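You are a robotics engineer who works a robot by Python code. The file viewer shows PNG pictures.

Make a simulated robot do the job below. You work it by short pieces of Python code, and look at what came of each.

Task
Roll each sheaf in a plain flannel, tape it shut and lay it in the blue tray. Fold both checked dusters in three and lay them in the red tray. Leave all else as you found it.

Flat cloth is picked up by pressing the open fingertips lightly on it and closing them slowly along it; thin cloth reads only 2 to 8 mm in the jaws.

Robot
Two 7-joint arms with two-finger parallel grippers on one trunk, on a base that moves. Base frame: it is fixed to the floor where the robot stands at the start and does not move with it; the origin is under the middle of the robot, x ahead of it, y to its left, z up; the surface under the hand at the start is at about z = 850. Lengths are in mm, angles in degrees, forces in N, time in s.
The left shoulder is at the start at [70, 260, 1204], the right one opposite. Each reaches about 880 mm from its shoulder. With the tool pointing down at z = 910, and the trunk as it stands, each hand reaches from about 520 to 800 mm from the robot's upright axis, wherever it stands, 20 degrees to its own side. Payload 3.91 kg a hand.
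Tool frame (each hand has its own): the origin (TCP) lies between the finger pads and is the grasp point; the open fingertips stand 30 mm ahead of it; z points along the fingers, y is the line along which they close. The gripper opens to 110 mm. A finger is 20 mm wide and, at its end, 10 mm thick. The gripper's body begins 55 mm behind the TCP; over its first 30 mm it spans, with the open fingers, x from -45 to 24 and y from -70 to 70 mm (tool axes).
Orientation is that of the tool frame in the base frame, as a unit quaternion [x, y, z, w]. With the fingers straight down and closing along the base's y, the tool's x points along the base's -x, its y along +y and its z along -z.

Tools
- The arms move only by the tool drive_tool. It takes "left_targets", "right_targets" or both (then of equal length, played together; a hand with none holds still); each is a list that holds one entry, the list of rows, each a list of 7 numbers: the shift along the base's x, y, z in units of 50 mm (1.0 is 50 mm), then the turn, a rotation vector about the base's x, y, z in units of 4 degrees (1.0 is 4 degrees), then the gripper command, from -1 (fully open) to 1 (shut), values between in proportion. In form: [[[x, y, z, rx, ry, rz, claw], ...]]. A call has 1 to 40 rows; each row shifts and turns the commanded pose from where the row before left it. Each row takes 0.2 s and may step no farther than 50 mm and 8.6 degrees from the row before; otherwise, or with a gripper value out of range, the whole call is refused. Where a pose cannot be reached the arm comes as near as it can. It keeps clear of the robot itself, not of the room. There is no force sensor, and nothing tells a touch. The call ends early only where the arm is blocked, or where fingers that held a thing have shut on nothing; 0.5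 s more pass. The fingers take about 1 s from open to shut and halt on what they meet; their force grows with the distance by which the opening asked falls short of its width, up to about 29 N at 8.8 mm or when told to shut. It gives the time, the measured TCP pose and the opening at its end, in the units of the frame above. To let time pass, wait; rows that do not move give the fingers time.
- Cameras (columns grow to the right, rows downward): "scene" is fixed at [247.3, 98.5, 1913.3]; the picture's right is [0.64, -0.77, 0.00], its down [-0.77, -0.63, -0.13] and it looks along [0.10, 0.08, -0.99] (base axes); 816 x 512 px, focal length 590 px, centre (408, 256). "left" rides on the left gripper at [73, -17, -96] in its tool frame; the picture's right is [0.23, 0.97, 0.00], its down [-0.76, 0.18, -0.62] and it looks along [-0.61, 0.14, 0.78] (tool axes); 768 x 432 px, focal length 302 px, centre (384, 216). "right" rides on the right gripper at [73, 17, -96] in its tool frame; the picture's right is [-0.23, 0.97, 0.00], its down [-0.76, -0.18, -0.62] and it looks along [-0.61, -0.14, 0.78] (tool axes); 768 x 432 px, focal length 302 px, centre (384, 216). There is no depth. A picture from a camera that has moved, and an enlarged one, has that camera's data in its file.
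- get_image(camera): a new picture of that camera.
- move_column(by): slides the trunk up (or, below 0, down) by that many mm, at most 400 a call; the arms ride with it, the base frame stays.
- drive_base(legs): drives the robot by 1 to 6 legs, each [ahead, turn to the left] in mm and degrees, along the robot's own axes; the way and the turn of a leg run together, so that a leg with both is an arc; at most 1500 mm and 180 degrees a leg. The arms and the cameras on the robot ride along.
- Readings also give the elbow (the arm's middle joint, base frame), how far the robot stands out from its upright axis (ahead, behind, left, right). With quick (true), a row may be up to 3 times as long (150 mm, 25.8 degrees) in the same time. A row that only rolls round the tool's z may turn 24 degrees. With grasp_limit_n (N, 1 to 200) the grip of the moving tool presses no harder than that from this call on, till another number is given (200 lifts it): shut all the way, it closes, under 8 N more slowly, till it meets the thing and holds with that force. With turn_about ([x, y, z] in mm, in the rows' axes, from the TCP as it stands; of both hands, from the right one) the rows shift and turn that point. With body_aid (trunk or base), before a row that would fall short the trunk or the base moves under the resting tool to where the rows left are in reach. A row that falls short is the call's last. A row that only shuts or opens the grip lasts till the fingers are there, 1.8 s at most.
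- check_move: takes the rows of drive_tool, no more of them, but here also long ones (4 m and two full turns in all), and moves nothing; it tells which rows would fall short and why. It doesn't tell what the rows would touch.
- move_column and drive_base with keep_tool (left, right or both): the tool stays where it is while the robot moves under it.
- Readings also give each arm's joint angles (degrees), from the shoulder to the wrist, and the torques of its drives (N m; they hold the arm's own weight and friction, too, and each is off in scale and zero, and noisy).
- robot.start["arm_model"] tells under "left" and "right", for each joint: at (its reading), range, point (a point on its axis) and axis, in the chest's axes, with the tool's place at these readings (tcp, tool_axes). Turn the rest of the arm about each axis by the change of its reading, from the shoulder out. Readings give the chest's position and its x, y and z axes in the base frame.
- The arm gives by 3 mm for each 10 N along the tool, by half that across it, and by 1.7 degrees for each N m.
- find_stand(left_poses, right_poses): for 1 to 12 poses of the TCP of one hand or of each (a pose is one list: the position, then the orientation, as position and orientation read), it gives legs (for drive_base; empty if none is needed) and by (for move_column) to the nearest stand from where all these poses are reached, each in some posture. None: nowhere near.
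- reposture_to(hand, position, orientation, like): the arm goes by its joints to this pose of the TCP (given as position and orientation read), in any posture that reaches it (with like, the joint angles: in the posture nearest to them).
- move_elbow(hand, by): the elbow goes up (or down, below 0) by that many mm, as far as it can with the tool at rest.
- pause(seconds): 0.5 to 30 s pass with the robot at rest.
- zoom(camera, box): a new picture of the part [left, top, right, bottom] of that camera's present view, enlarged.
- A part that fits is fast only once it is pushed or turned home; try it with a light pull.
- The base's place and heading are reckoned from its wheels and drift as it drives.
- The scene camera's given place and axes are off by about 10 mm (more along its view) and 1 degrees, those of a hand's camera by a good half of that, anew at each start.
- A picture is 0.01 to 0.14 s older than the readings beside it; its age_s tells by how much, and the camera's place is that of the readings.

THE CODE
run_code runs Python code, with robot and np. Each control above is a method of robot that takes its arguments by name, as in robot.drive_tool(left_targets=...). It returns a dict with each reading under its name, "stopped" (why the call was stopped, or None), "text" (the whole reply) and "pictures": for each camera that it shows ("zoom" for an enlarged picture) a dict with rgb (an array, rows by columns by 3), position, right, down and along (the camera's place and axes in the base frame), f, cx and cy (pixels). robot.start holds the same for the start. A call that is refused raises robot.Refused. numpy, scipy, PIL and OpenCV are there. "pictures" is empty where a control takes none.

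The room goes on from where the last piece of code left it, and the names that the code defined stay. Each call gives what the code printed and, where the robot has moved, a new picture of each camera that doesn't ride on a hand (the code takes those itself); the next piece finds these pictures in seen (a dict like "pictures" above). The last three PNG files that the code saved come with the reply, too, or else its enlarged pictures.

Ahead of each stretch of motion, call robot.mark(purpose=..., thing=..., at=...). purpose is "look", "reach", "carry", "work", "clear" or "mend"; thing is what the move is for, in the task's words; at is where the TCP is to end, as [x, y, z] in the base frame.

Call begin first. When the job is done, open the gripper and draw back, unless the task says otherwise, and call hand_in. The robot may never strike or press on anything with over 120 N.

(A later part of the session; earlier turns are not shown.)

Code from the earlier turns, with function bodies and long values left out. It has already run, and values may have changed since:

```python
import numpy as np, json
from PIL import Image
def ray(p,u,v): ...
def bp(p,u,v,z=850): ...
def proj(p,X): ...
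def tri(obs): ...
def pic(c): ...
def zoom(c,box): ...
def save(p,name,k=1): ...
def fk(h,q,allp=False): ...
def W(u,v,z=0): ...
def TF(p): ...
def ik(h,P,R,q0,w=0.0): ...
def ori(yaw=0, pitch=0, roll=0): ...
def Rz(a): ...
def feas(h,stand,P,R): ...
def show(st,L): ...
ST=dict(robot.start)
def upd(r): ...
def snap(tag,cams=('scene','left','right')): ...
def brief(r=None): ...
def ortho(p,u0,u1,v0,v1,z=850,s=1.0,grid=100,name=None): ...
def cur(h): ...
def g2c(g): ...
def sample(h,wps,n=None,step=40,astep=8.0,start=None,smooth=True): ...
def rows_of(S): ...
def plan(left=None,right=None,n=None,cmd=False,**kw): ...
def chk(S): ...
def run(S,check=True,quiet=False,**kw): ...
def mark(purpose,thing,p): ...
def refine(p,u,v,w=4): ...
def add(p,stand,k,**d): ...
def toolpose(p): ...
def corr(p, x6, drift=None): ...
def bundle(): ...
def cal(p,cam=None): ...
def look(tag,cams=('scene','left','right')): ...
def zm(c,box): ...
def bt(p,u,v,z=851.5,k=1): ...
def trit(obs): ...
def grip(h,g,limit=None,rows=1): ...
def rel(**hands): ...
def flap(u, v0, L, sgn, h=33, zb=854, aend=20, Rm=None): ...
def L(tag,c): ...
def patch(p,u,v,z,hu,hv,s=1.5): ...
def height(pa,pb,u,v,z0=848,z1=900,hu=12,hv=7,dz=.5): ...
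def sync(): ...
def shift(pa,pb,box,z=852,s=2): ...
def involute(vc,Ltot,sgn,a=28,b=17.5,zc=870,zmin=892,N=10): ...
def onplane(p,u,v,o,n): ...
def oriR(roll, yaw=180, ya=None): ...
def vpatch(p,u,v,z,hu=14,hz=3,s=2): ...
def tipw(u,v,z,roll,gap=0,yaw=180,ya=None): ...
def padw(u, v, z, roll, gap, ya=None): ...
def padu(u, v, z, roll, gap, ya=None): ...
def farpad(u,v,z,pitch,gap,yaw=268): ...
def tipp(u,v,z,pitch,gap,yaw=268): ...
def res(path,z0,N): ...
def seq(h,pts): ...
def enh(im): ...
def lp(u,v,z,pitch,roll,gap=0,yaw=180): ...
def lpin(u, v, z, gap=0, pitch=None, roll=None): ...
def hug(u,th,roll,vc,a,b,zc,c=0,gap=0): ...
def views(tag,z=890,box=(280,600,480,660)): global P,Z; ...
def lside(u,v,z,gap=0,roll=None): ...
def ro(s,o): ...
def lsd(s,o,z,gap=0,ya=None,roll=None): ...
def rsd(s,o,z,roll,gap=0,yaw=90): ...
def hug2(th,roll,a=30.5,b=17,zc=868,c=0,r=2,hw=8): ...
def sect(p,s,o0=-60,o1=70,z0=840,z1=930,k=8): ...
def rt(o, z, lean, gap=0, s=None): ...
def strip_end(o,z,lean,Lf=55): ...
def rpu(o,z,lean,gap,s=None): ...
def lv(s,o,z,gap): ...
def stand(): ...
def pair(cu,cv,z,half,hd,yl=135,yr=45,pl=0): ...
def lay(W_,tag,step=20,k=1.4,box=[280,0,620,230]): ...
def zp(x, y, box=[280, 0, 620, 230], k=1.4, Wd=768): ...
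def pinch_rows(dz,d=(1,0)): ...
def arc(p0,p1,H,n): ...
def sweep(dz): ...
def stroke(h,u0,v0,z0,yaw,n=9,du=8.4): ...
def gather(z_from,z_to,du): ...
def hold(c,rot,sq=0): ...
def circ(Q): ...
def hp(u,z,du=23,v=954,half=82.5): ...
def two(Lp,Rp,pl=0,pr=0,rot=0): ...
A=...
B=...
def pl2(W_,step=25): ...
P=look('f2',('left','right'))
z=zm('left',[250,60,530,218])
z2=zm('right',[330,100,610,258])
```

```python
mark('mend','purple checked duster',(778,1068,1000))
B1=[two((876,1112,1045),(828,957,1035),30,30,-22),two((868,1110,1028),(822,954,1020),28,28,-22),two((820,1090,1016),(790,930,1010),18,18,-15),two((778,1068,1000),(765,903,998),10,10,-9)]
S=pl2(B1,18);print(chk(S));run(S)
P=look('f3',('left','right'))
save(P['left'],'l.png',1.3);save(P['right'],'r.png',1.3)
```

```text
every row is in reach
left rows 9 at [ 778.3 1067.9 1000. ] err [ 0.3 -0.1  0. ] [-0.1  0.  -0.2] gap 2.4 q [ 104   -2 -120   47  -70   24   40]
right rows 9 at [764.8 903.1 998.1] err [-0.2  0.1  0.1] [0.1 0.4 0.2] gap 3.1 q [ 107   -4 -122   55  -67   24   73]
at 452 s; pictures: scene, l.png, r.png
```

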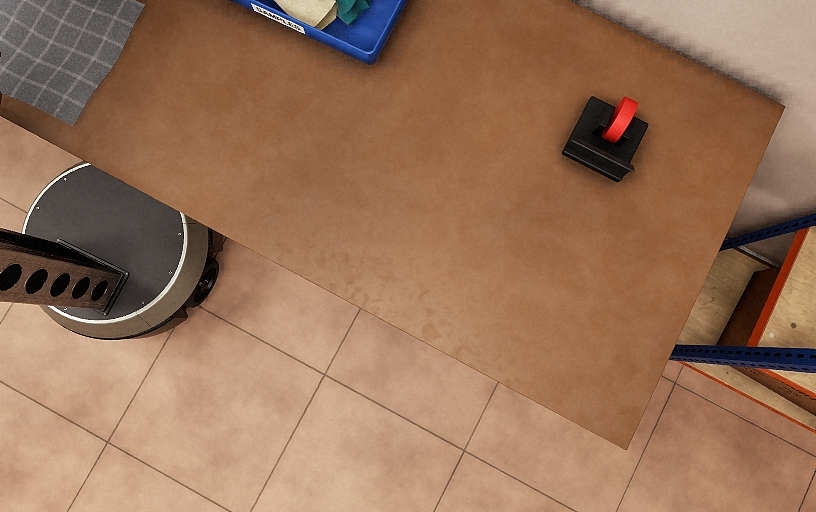

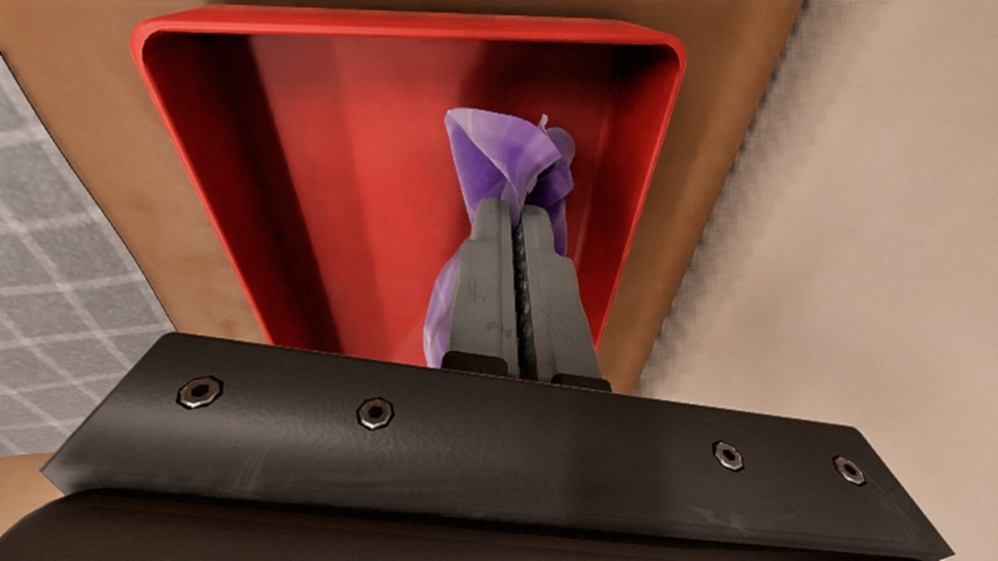

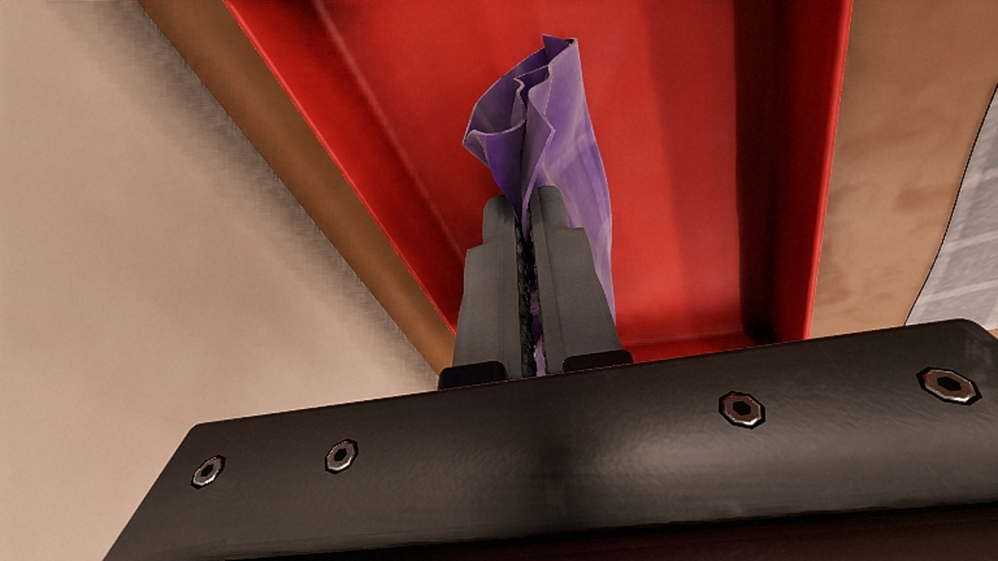

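```python
z=zm('left',[290,70,510,215]);save(z,'z.png',1.5)
ortho(P['left'],700,900,940,1140,z=860,s=4,grid=20,name='o.png');
```

```text
at 452 s; pictures: z.png, o.png
```

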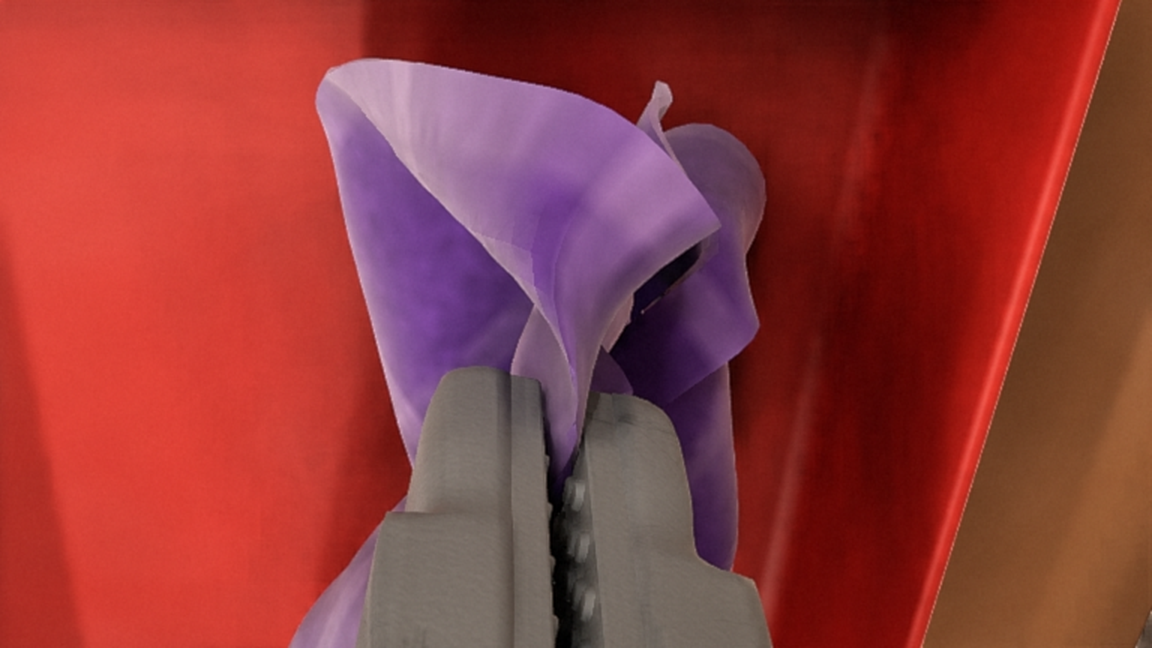

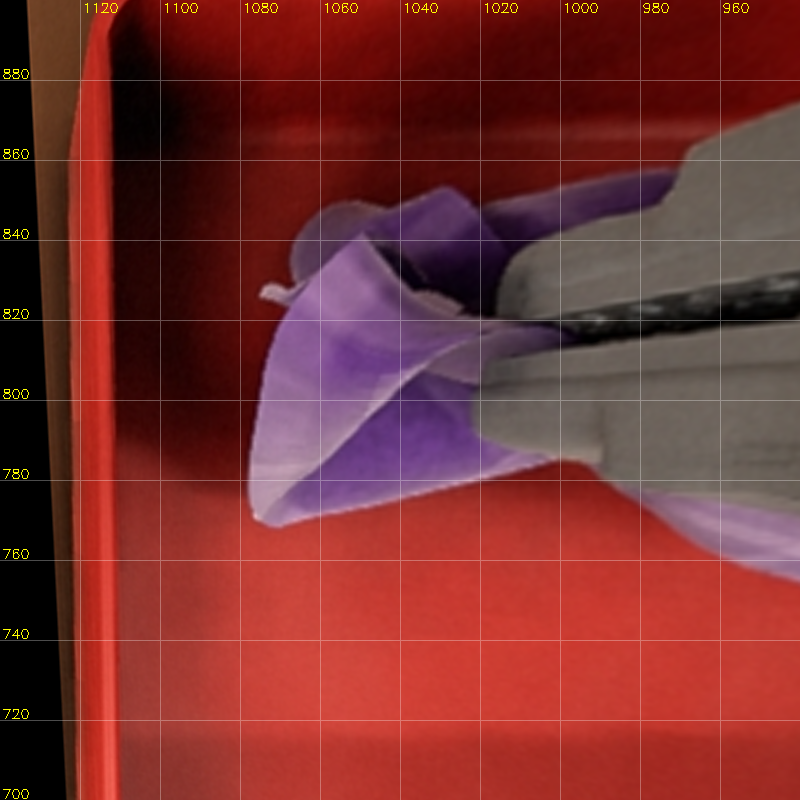

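```python
mark('mend','purple checked duster',(730,1052,1008))
B2=[two((752,1060,1010),(750,895,1003),5,5,-5),two((728,1052,1008),(738,887,1000),0,0,-2)]
S=pl2(B2,16);run(S)
P=look('f4',('left','right'))
save(P['right'],'r.png',1.3)
z=zm('left',[290,60,570,218]);save(z,'z.png',1.5)
```

```text
left rows 4 at [ 727.7 1051.5 1008.6] err [-0.3 -0.5  0.6] [-0.   0.   0.2] gap 2.4 q [ 108   -4 -123   53  -72   35   52]
right rows 4 at [ 737.5  886.8 1000.3] err [-0.5 -0.2  0.3] [ 0.2 -0.1 -0.1] gap 3.1 q [ 108   -4 -125   54  -70   35   63]
at 453 s; pictures: scene, r.png, z.png
```

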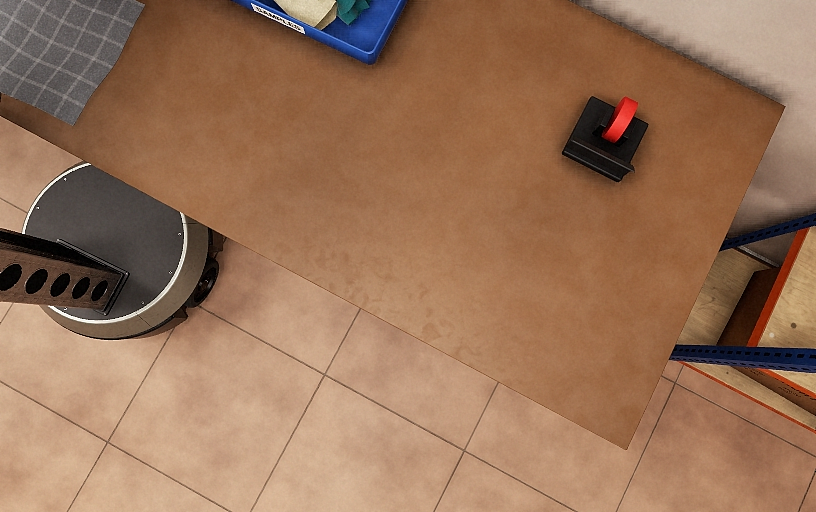

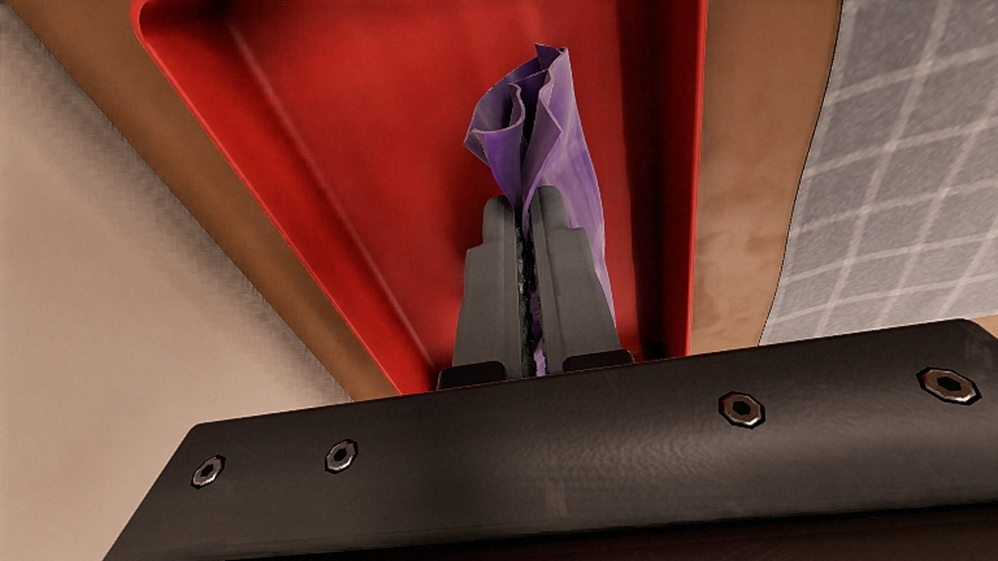

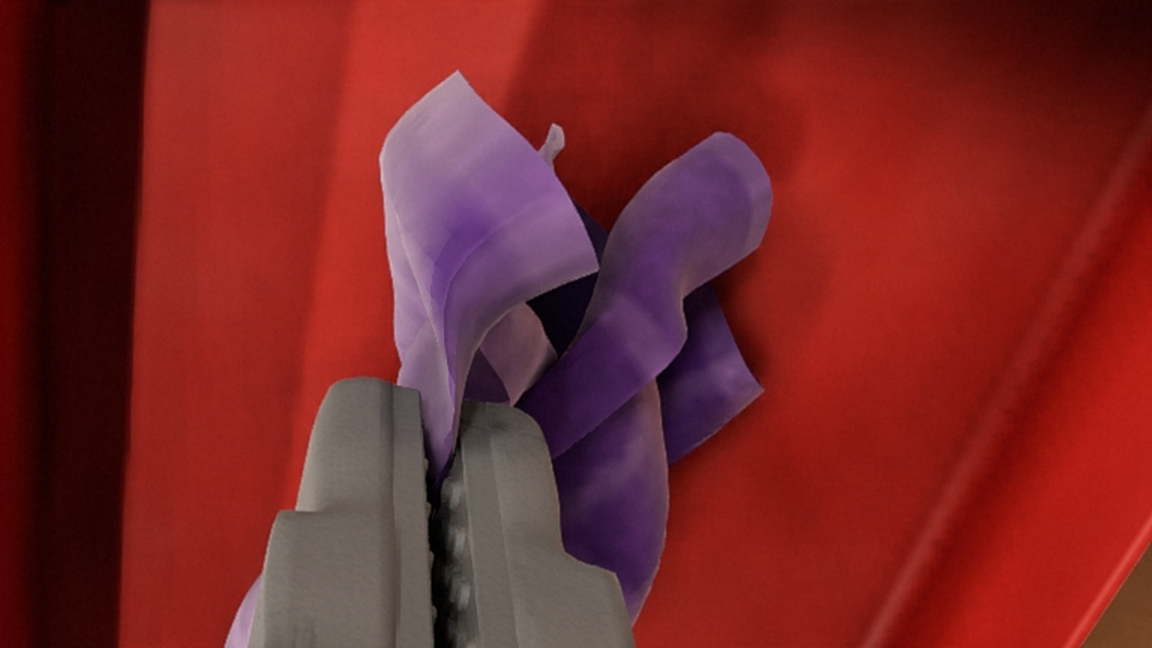

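```python
print('corner',bt(z,763,390,z=857,k=1.5),bt(z,670,464,z=857,k=1.5),bt(z,712,287,z=857,k=1.5))
for zz in (870,890,910,930): print(zz,[bt(z,x,y,z=zz,k=1.5) for x,y in[(722,133),(770,210),(685,335),(555,126),(457,71)]])
ortho(P['left'],660,900,900,1140,z=860,s=3.6,grid=20,name='o.png');
z2=zm('right',[300,10,620,190]);save(z2,'z2.png',1.4)
```

```text
corner [ 815.6 1014.1  857. ] [801.7 992.4 857. ] [ 796.4 1034.4  857. ]
870 [array([ 783.6, 1067.2,  870. ]), array([ 797.4, 1055.6,  870. ]), array([ 790.1, 1028.5,  870. ]), array([ 753.5, 1062.8,  870. ]), array([ 734. , 1068.6,  870. ])]
890 [array([ 777.3, 1072.1,  890. ]), array([ 789.9, 1061.4,  890. ]), array([ 783.2, 1036.7,  890. ]), array([ 749.8, 1068. ,  890. ]), array([ 732. , 1073.3,  890. ])]
910 [array([ 771. , 1076.9,  910. ]), array([ 782.5, 1067.3,  910. ]), array([ 776.4, 1044.9,  910. ]), array([ 746.1, 1073.3,  910. ]), array([ 730. , 1078.1,  910. ])]
930 [array([ 764.8, 1081.8,  930. ]), array([ 775. , 1073.2,  930. ]), array([ 769.6, 1053.1,  930. ]), array([ 742.4, 1078.5,  930. ]), array([ 728. , 1082.8,  930. ])]
at 453 s; pictures: o.png, z2.png
```

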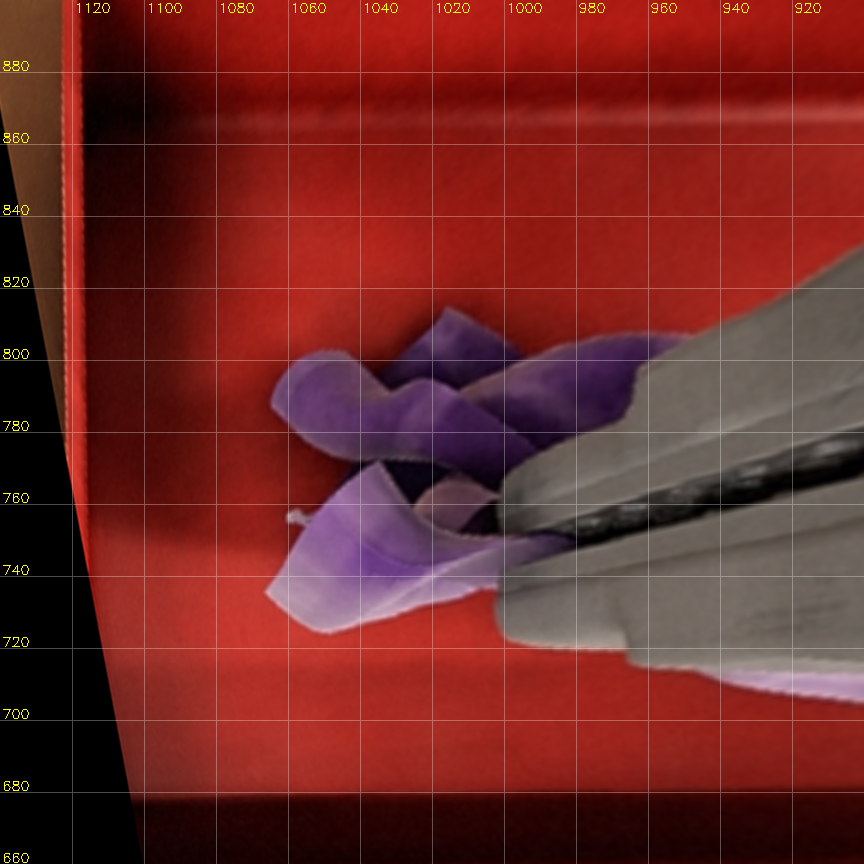

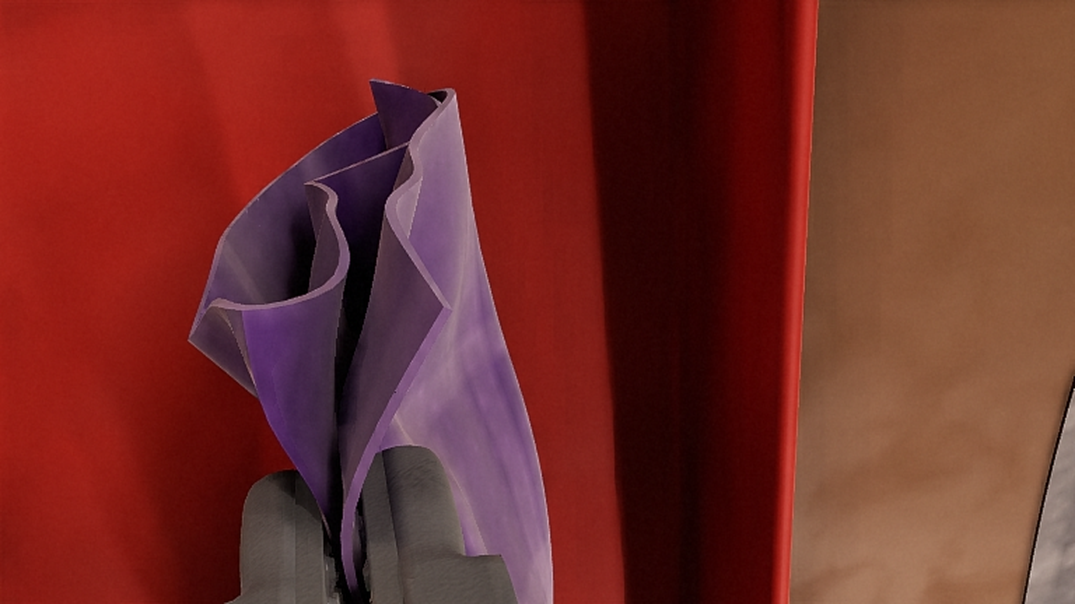

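```python
mark('carry','purple checked duster',(714,1011,938))
B3=[two((712,1016,974),(715,852,975)),two((712,1011,940),(738,847,935))]
S=pl2(B3,16);run(S)
P=look('f5',('left','right'))
save(P['right'],'r.png',1.3)
z=zm('left',[270,30,620,227]);save(z,'z.png',1.5)
ortho(P['left'],660,900,900,1140,z=860,s=3.6,grid=20,name='o.png');
```

```text
left rows 6 at [ 712.4 1010.5  939.6] err [ 0.4 -0.5 -0.4] [ 0.2 -0.  -0.2] gap 2.4 q [ 101   -6 -120   54  -70   27   59]
right rows 6 at [738.1 846.3 934.9] err [ 0.1 -0.7 -0.1] [-0.2  0.   0.2] gap 3.1 q [ 102    2 -124   59  -66   27   61]
at 455 s; pictures: scene, r.png, z.png, o.png
```

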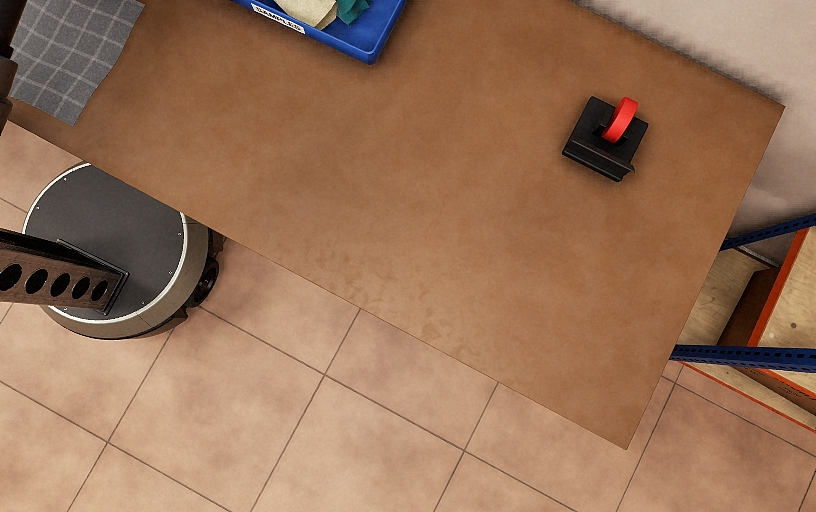

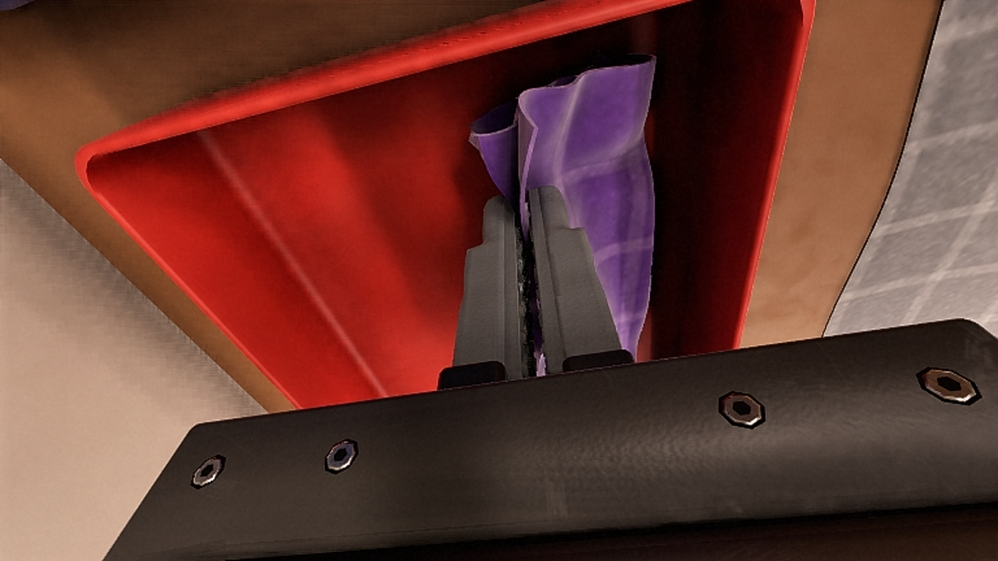

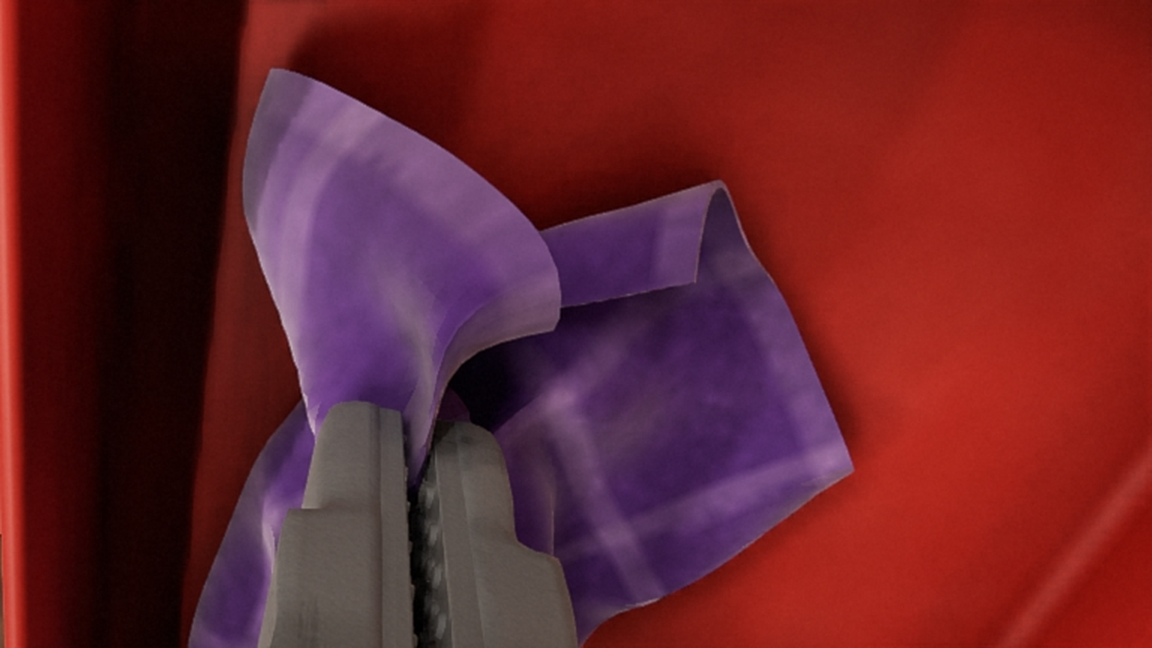

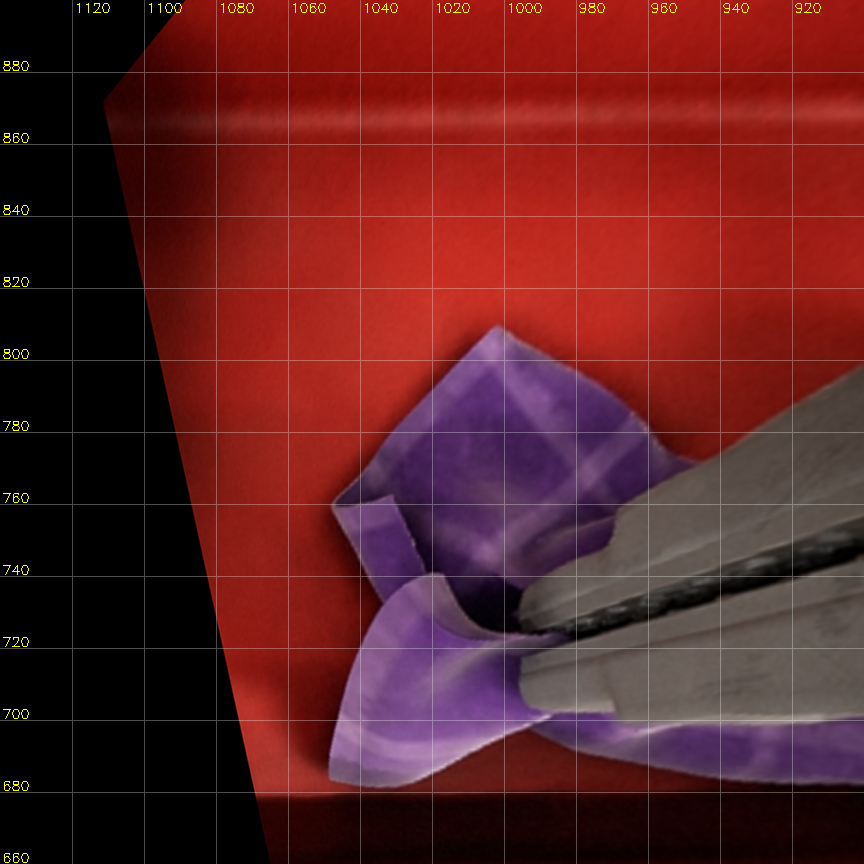

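```python
mark('carry','purple checked duster',(752,1014,896))
B4=[two((728,1013,918),(760,847,908)),two((752,1014,898),(779,848,890))]
S=pl2(B4,14);print(chk(S));run(S)
P=look('f6',('left','right'))
save(P['right'],'r.png',1.3)
save(P['left'],'l.png',1.3)
a=ortho(P['left'],660,880,930,1130,z=860,s=3,grid=20);b=ortho(P['right'],660,880,780,960,z=860,s=3,grid=20)
Image.fromarray(np.hstack([a,b])).save('o.png')
```

```text
every row is in reach
left rows 5 at [ 751.8 1013.7  898.5] err [-0.2 -0.3  0.5] [ 0.   0.2 -0.2] gap 2.4 q [  93  -17 -140   28  -63   45   51]
right rows 5 at [778.9 848.  891. ] err [-0.1  0.   1. ] [-0.2  0.   0.2] gap 3.4 q [  94   -8 -138   33  -62   41   53]
at 457 s; pictures: scene, r.png, l.png, o.png
```

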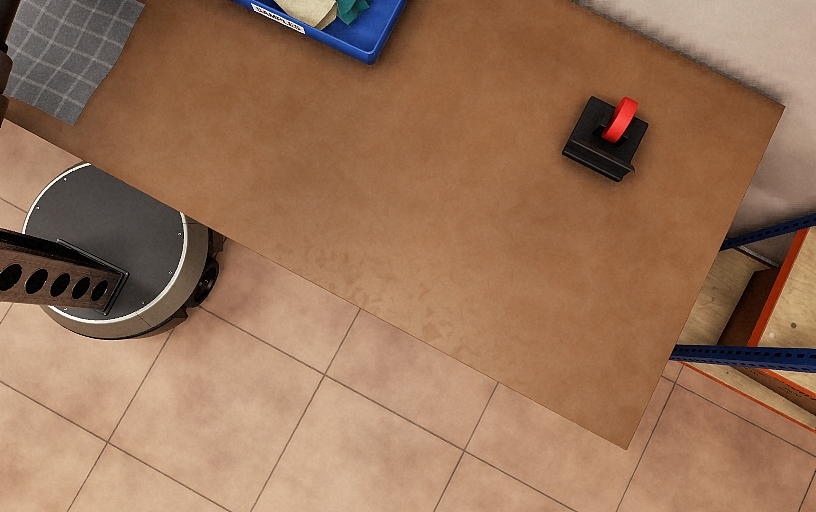

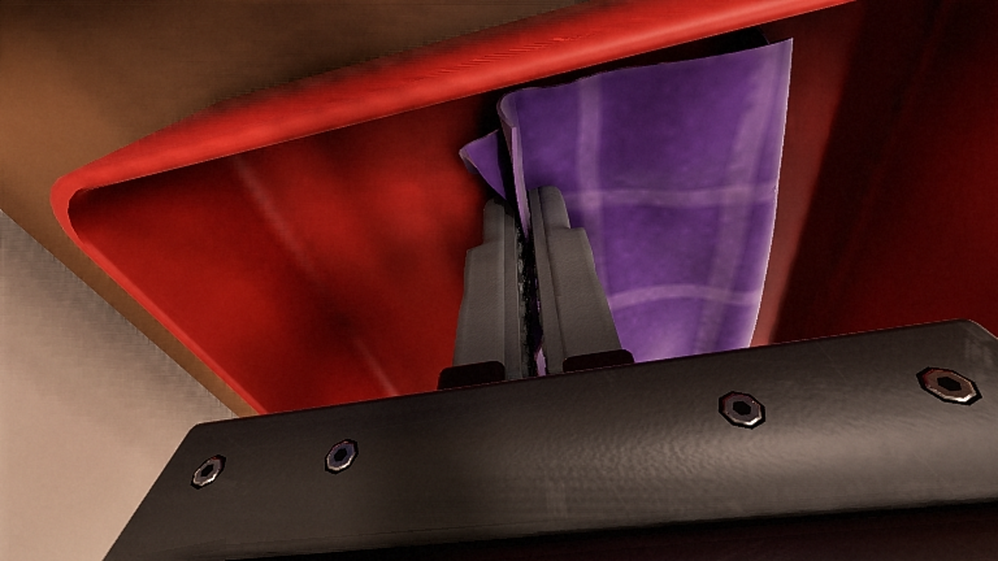

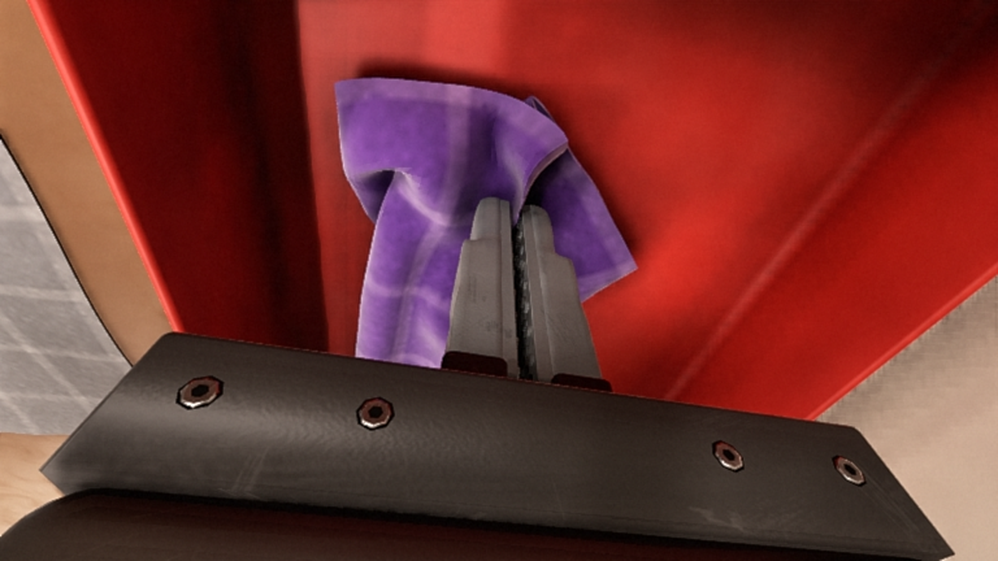

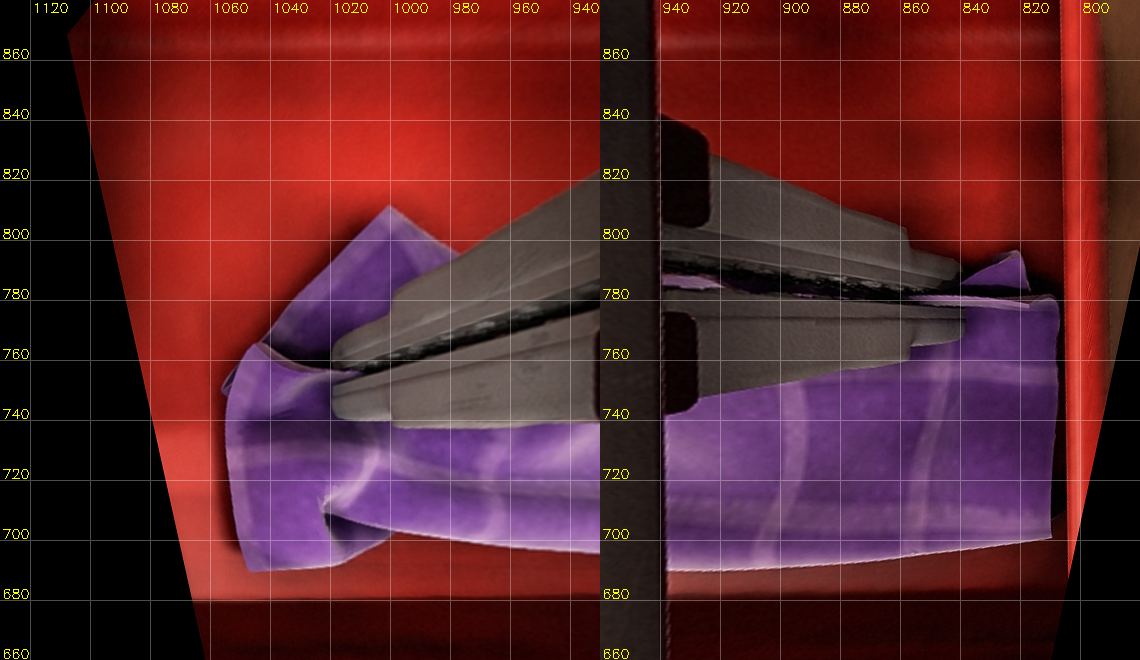

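```python
mark('mend','purple checked duster',(775,1030,950))
rel(left=[(1,0,-4,10),(2,0,-2,24),(3,0,0,34),(0,0,14,34)])
run(plan(left=[((768,1035,950),ori(270,10),20)],cmd=True))
P=look('f7',('left','right'))
save(P['left'],'l.png',1.3)
ortho(P['left'],660,880,880,1130,z=862,s=3.6,grid=20,name='o.png');
```

```text
left [ 758.7 1013.5  906.1] gap 33.8 tq [18.89, -0.56, 2.2, -6.18, -0.08, -0.04, -0.07]
left rows 2 at [ 767.3 1035.7  949.2] err [-0.7  0.7 -0.8] [-0.1 -0.  -0.1] gap 19.7 q [ 101   -5 -123   51  -64   21   57]
at 460 s; pictures: scene, l.png, o.png
```

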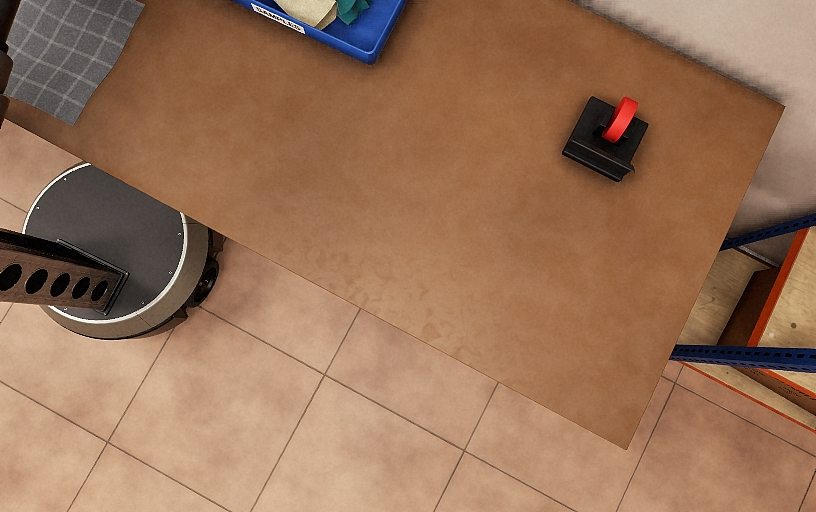

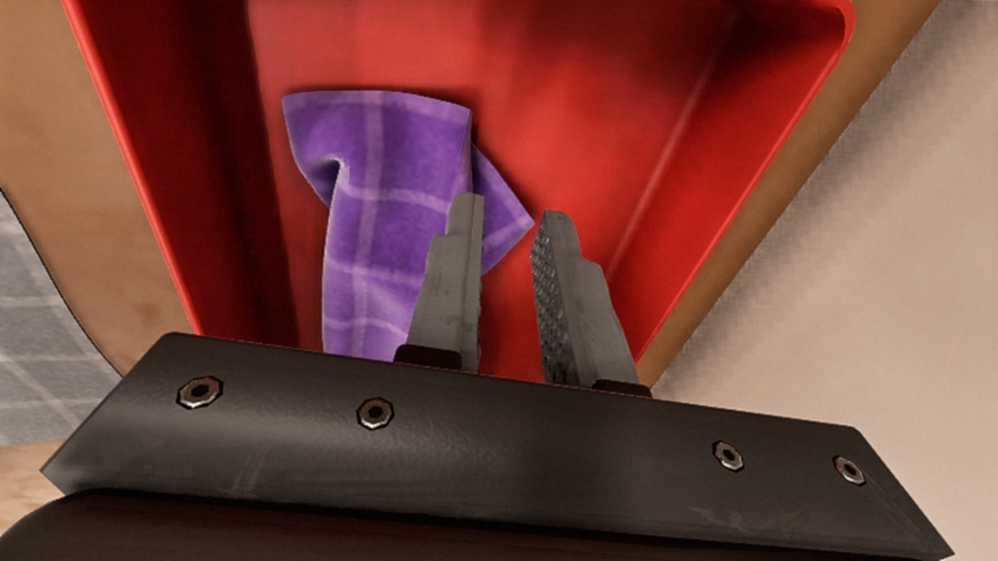

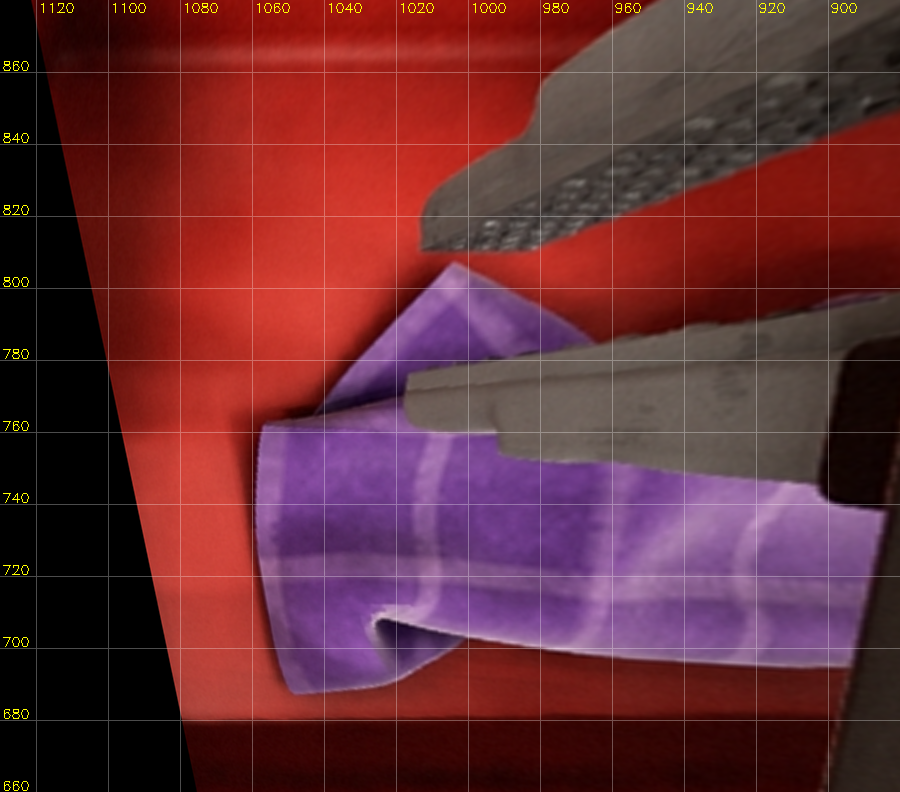

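```python
mark('mend','purple checked duster',(792,1070,887))
S=plan(left=[lp(797,1008,895,18,0,0,270),lp(800,1001,866,18,0,0,270),lp(800,1001,857.5,18,0,0,270)],cmd=True,step=14)
print(chk(S));run(S);print(ST['left_joint torques'])
P=look('f8',('left',));save(P['left'],'l.png',1.3)
```

```text
every row is in reach
left rows 6 at [ 789.8 1001.3  888.5] err [-0.9  0.3  2.5] [-0.1 -0.2 -0. ] gap 0.0 q [  93   -9 -124   45  -56   11   58]
[16.09, -0.12, 4.38, -2.3, -0.03, 0.08, -0.07]
at 462 s; pictures: scene, l.png
```

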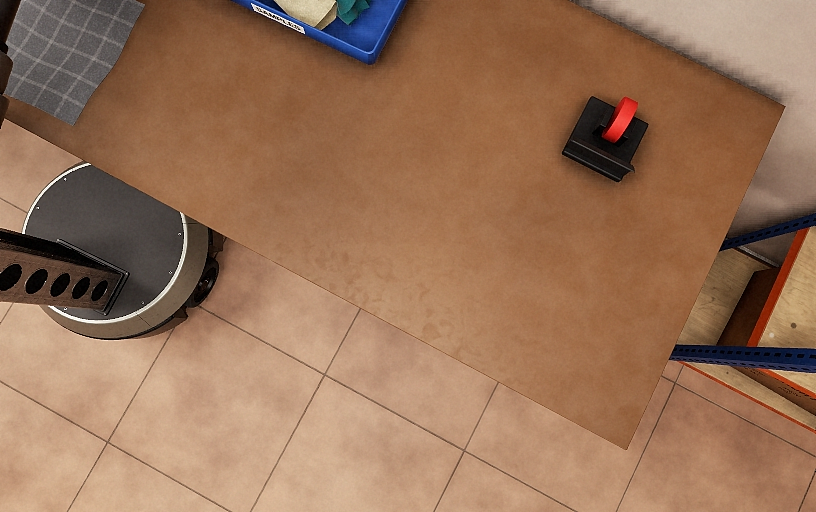

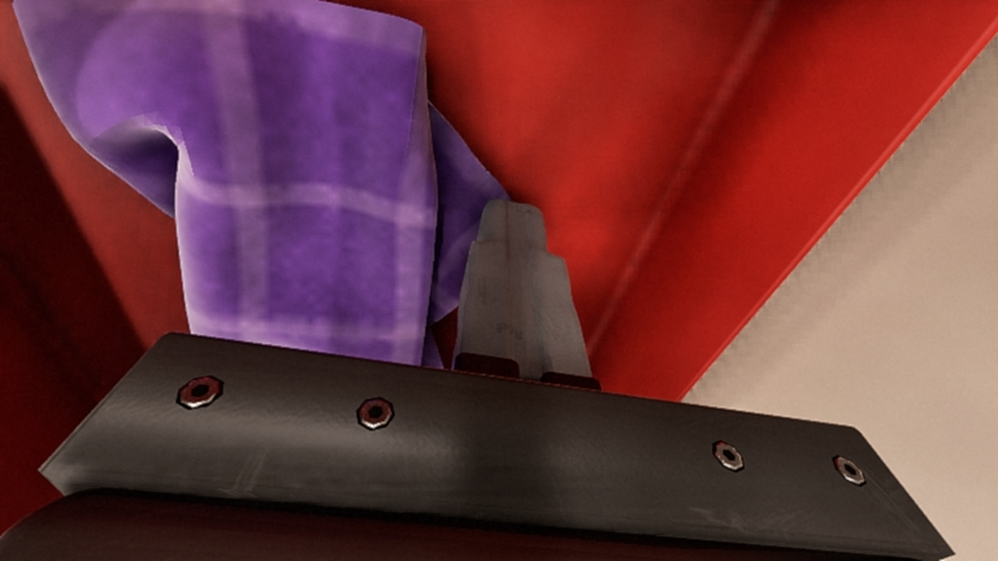

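```python
rel(left=[(0,4,1,0),(1,10,0,0),(1,12,0,0),(1,12,0,0),(1,12,0,0),(0,9,0,0)])
P=look('f9',('left','right'));save(P['left'],'l.png',1.3);save(P['right'],'r.png',1.3)
ortho(P['left'],660,880,880,1130,z=862,s=3.6,grid=20,name='o.png');
```

```text
left [ 794.3 1059.2  887.7] gap 0.0 tq [18.28, 2.14, 4.03, -3.25, -0.38, -0.58, -0.13]
at 463 s; pictures: scene, l.png, r.png, o.png
```

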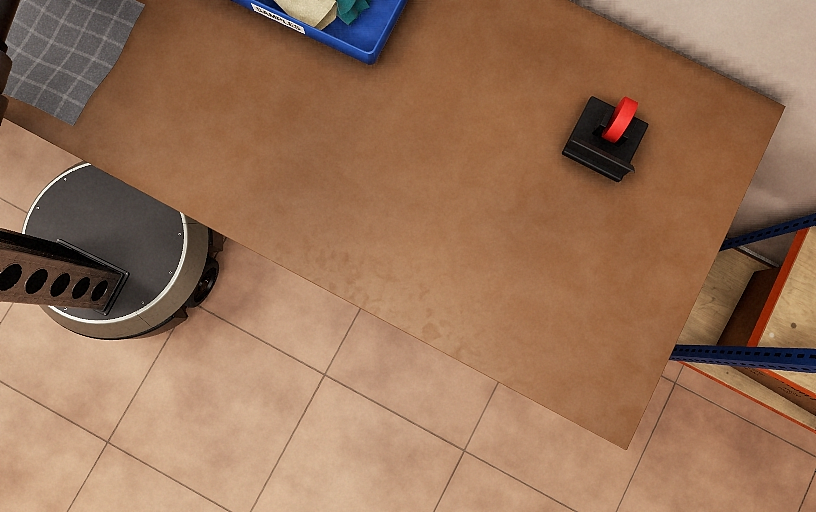

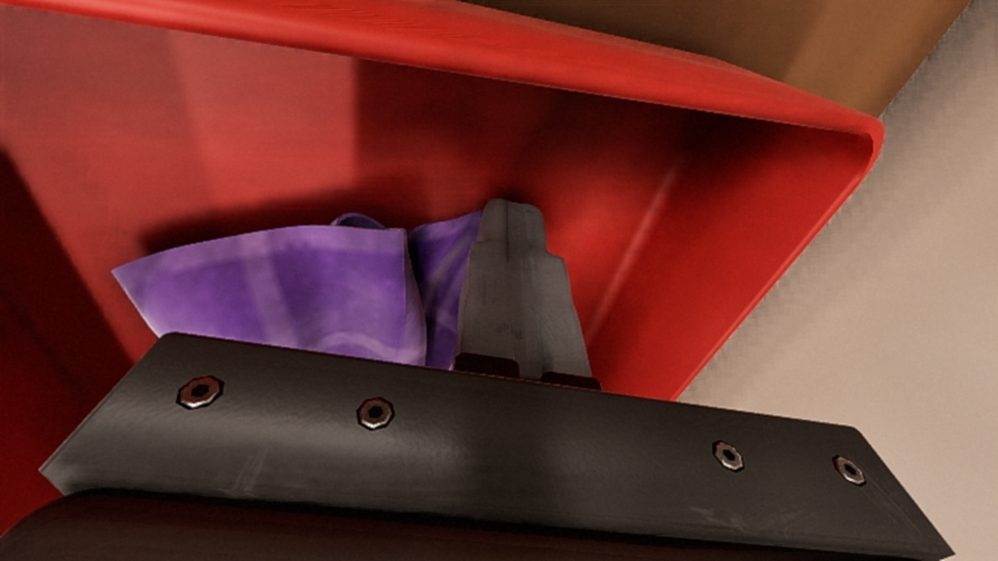

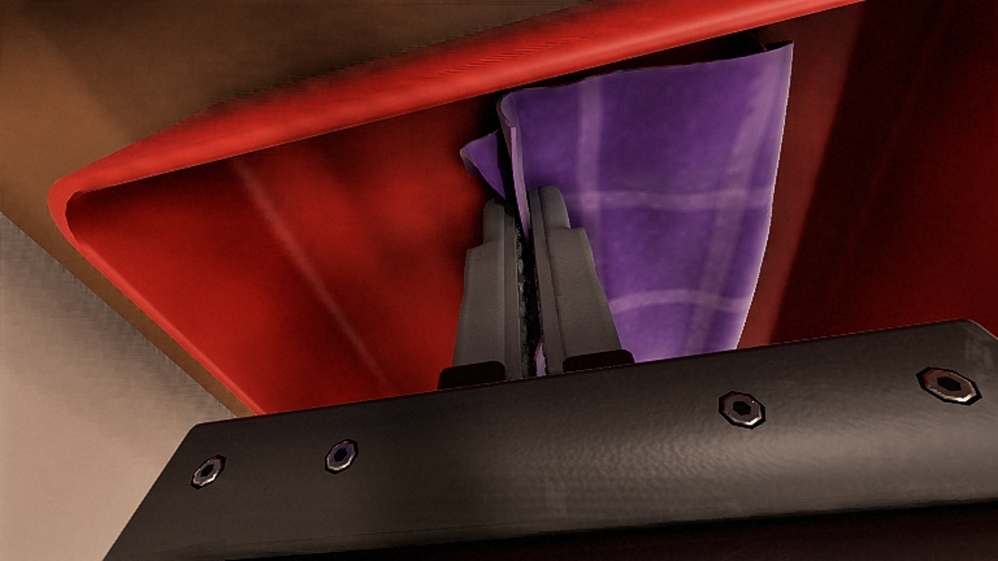

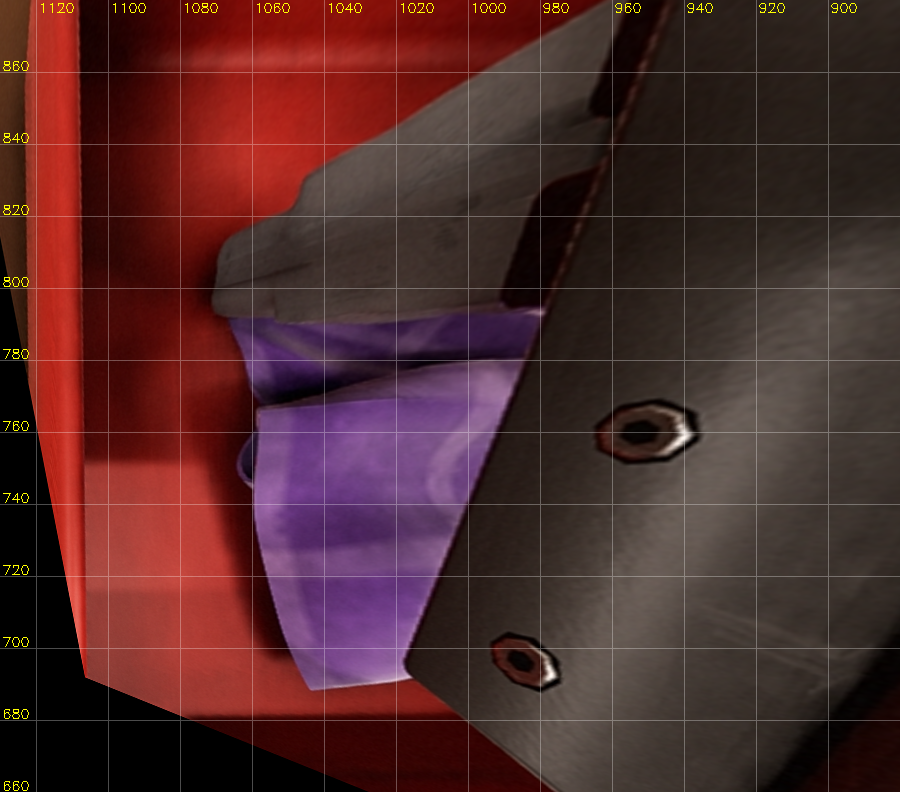

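```python
mark('look','purple checked duster',(765,1090,955))
S=plan(left=[((792,1062,920),ori(270,17),0),((765,1085,958),ori(270,12,-15),30)],cmd=True,step=25)
run(S)
P=look('f10',('left',));save(P['left'],'l.png',1.3)
z=zm('left',[200,40,560,243]);save(z,'z.png',1.5)
ortho(P['left'],660,880,880,1130,z=865,s=3.6,grid=20,name='o.png');
```

```text
left rows 4 at [ 765.1 1084.7  957.7] err [ 0.1 -0.3 -0.3] [0.2 0.1 0.2] gap 30.0 q [ 100   14 -114   66  -54   17   57]
at 465 s; pictures: scene, l.png, z.png, o.png
```

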